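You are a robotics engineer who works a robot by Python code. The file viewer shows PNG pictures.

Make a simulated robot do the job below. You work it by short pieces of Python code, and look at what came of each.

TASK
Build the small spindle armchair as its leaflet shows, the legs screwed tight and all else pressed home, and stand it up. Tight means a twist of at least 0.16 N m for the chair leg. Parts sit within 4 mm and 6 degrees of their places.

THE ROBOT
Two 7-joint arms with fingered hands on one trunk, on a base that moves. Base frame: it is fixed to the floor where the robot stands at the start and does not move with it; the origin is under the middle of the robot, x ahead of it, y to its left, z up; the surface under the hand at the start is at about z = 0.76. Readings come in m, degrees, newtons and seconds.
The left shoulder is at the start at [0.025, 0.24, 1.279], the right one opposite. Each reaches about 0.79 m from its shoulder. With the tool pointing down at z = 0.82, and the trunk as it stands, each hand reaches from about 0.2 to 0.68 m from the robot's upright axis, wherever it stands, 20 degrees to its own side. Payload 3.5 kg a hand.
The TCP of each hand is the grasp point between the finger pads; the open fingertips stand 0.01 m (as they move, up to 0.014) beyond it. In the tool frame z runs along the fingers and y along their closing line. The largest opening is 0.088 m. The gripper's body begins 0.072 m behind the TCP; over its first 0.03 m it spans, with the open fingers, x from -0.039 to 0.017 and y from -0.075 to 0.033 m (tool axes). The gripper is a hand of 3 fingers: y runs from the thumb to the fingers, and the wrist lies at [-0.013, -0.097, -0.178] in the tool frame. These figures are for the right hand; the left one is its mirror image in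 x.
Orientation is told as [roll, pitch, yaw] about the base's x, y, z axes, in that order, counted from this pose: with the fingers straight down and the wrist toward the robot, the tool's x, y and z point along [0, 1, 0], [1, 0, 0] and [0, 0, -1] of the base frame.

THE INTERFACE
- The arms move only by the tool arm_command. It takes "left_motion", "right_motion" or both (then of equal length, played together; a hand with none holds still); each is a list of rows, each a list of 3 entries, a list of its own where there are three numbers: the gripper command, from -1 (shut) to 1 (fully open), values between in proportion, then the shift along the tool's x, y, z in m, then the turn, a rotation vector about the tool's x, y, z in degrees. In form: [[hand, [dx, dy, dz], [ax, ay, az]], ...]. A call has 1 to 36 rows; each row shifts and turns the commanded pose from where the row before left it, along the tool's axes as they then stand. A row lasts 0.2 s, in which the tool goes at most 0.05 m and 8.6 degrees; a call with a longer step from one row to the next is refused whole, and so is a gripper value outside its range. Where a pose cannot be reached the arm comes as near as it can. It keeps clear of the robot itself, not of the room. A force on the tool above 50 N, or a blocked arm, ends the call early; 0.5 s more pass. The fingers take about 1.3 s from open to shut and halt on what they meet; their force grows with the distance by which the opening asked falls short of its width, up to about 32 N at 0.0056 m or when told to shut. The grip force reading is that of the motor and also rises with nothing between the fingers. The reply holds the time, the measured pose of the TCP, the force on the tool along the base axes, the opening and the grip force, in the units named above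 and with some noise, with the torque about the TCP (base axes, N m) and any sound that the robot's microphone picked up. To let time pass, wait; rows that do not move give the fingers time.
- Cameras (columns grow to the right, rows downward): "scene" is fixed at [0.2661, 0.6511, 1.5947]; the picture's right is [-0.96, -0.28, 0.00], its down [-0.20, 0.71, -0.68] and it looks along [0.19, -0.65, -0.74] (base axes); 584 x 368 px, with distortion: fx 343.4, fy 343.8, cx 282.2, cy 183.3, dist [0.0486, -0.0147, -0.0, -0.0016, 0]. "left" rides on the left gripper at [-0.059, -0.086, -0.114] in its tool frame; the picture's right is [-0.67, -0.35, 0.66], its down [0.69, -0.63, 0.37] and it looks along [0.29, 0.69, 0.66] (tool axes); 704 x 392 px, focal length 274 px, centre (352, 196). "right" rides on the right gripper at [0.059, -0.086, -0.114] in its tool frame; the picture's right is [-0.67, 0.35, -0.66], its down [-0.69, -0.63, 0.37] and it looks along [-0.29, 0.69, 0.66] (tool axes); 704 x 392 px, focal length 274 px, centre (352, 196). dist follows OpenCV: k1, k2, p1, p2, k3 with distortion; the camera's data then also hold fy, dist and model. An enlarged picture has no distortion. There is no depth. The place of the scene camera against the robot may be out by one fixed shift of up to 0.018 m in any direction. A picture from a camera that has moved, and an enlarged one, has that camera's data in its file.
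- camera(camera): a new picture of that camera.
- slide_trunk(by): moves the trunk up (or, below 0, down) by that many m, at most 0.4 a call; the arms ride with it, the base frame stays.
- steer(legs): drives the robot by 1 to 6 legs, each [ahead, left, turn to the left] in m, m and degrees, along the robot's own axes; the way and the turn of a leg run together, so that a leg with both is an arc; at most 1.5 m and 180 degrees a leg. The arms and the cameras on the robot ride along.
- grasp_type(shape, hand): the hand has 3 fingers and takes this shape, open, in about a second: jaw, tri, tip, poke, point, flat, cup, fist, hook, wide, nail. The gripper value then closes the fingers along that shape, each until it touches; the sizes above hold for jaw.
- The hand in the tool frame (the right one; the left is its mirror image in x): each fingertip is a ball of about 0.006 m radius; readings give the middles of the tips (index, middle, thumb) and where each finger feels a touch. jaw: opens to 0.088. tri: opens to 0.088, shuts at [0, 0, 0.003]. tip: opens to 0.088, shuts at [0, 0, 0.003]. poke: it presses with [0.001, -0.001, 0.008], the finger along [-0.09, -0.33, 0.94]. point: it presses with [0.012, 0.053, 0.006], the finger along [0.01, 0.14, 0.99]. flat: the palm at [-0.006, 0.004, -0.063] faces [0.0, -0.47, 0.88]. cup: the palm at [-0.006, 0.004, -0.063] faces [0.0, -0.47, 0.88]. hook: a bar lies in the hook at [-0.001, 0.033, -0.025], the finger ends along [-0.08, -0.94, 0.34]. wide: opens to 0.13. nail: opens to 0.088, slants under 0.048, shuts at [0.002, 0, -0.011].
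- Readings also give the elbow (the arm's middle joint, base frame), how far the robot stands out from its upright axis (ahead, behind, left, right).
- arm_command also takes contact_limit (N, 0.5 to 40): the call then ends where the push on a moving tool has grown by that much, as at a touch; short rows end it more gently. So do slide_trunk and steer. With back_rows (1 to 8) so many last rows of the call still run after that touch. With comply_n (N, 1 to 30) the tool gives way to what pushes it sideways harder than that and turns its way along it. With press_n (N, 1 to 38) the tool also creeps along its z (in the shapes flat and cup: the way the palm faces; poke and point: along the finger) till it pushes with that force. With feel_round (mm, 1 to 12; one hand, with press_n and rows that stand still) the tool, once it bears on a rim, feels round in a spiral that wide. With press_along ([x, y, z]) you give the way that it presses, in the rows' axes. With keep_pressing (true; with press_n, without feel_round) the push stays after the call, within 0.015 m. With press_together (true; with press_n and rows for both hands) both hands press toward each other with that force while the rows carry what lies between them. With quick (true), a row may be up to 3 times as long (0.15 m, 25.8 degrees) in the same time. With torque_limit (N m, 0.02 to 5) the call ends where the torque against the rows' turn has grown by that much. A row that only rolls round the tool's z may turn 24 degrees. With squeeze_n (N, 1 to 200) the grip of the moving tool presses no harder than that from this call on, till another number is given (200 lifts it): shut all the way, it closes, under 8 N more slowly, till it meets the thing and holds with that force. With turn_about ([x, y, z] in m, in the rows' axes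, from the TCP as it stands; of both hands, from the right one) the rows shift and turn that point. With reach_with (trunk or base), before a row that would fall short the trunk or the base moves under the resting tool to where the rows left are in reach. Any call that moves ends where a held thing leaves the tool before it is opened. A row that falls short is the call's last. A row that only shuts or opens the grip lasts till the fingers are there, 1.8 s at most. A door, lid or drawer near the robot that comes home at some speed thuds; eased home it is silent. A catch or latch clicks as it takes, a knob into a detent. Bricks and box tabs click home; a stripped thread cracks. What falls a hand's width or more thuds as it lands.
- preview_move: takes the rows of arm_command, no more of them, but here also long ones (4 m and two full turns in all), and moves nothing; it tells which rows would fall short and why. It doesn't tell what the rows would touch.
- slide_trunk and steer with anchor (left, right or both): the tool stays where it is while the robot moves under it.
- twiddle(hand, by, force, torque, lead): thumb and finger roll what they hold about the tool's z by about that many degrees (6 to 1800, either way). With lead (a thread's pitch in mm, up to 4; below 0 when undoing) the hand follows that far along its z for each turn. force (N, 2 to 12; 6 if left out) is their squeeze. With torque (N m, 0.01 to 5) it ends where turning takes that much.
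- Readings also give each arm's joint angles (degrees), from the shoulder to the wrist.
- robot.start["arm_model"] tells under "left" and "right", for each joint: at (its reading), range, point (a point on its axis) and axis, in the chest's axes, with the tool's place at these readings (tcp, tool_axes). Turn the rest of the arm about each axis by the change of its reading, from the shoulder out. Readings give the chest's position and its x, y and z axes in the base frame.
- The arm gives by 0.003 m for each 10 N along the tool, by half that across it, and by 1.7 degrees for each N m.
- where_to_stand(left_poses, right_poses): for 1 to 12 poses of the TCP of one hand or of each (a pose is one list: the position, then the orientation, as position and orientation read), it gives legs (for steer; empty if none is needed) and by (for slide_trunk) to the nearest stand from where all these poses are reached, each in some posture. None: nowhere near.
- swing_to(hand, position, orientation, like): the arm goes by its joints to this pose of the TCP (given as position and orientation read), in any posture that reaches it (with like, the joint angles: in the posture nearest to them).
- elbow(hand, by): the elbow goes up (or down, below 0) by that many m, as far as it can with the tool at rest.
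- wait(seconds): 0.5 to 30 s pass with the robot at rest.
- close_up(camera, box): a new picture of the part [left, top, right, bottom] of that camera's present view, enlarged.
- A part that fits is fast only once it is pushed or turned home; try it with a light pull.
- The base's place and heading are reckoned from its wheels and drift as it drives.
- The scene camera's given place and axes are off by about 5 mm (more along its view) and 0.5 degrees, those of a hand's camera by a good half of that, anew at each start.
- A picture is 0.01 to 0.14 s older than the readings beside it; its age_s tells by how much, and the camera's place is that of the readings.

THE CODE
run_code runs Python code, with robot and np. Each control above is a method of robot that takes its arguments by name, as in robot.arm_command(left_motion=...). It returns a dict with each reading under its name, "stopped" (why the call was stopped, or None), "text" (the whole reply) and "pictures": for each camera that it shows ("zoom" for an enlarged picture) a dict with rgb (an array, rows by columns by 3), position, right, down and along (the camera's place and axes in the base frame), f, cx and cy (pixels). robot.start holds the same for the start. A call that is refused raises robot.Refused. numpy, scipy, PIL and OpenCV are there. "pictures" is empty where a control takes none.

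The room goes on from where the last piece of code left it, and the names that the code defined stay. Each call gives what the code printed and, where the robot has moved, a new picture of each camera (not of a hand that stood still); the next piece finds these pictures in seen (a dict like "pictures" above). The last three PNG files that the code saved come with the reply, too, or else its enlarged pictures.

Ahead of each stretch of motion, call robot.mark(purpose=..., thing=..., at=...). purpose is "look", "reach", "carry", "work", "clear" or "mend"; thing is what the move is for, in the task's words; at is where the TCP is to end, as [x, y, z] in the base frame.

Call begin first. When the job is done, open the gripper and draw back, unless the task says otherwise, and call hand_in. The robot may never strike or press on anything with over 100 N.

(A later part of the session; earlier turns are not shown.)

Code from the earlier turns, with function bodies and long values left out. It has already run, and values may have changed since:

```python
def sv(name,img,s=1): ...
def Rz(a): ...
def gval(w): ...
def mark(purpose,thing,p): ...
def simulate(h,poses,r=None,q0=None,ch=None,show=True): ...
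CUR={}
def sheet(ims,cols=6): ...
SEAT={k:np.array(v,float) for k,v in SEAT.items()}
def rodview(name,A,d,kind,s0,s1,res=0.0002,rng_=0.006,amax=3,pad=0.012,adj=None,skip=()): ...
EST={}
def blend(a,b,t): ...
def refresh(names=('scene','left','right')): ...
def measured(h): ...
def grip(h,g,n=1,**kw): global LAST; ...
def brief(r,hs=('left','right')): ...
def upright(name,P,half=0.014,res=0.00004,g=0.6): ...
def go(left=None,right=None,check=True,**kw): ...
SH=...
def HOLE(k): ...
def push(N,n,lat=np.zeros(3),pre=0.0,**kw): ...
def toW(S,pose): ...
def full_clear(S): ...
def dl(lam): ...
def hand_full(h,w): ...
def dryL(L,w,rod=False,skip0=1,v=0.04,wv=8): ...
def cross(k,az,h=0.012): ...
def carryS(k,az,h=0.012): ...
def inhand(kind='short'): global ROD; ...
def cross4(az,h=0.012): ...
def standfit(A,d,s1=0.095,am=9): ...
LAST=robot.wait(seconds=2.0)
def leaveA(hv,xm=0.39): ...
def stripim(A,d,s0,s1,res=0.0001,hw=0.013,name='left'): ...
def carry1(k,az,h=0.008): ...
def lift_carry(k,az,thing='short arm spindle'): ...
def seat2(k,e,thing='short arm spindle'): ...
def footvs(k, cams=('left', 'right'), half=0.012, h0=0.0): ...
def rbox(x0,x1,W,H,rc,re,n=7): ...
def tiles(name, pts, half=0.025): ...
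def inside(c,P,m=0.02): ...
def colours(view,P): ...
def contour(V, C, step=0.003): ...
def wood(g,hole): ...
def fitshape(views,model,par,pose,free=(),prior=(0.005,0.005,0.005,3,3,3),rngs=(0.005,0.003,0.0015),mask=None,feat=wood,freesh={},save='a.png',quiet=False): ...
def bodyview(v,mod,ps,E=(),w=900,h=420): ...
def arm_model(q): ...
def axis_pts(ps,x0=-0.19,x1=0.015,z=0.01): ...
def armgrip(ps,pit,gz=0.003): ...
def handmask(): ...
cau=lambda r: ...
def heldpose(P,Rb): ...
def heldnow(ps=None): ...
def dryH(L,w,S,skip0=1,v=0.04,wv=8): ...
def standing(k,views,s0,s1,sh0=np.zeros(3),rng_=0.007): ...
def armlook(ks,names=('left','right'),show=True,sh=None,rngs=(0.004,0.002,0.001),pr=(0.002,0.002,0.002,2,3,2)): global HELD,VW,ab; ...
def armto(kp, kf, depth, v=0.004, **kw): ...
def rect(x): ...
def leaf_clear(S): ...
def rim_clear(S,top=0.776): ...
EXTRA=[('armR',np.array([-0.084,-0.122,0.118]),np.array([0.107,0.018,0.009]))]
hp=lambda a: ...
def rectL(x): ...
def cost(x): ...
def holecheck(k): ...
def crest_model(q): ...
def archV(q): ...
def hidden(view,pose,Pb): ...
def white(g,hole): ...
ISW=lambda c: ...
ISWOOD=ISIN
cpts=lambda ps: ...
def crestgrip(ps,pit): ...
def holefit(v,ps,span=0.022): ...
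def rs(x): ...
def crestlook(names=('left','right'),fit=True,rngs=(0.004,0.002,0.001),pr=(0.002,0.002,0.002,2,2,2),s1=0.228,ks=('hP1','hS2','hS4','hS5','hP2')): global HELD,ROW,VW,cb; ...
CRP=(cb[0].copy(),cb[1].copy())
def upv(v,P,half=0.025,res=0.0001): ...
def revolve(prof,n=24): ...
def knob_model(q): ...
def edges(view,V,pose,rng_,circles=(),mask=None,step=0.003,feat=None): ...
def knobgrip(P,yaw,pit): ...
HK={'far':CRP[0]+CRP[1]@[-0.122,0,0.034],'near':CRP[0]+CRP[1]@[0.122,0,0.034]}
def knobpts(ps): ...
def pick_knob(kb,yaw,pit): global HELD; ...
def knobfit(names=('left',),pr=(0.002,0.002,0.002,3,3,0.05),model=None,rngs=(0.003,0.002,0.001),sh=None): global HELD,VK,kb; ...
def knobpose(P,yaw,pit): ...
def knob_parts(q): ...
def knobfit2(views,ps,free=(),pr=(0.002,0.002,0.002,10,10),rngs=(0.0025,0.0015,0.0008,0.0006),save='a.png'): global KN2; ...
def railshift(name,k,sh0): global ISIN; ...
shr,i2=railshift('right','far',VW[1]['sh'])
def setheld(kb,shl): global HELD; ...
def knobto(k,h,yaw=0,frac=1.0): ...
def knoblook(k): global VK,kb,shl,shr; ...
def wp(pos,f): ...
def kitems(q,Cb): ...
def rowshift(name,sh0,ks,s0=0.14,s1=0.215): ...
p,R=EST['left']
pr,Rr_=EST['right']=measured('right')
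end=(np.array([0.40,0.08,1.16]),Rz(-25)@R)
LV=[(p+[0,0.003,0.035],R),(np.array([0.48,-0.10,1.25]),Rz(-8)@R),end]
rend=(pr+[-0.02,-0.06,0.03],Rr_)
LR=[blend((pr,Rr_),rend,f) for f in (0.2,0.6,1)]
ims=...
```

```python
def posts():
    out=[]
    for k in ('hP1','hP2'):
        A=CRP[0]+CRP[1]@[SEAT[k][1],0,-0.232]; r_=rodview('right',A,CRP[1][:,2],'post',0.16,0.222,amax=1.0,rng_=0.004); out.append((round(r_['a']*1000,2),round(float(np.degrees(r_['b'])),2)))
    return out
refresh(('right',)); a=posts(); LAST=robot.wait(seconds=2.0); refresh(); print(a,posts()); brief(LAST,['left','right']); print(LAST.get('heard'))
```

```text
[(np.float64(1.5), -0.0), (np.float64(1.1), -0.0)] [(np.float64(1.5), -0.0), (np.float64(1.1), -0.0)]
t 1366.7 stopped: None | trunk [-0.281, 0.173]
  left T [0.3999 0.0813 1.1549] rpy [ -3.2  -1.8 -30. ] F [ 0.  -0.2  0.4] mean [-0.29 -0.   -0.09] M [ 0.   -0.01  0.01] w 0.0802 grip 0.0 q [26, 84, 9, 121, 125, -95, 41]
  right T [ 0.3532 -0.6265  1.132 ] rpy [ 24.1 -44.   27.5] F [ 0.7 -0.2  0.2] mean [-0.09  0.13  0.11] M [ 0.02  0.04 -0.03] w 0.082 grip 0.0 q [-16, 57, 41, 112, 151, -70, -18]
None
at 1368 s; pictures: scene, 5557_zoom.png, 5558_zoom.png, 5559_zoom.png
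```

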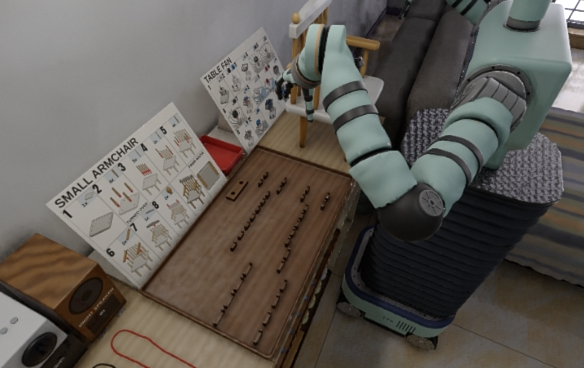

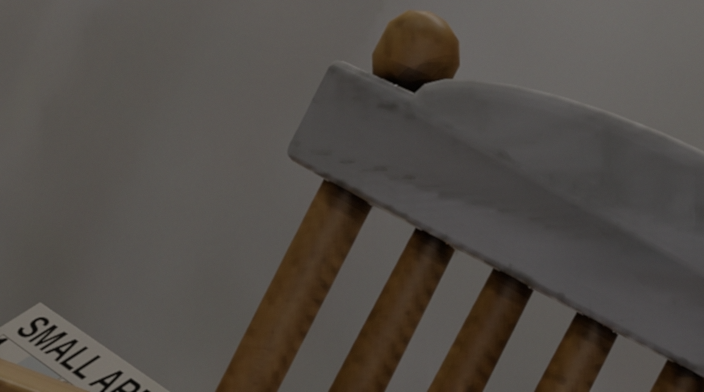

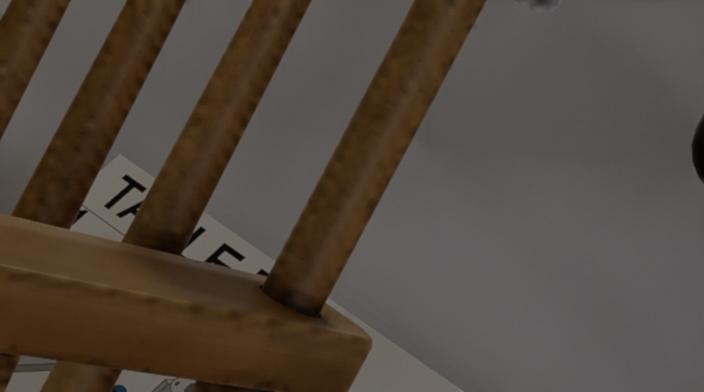

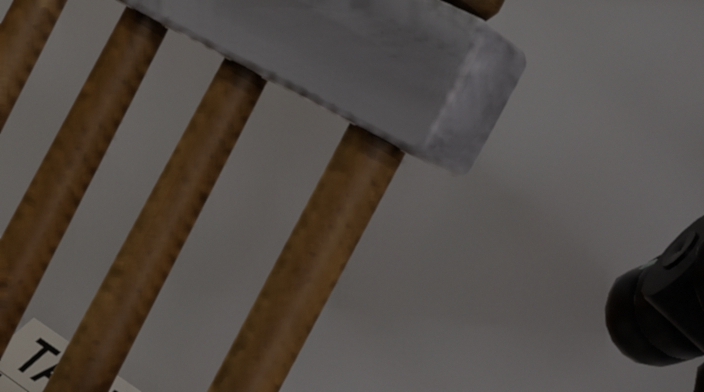

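Request:
hand_in()

```text
Handed in.
```

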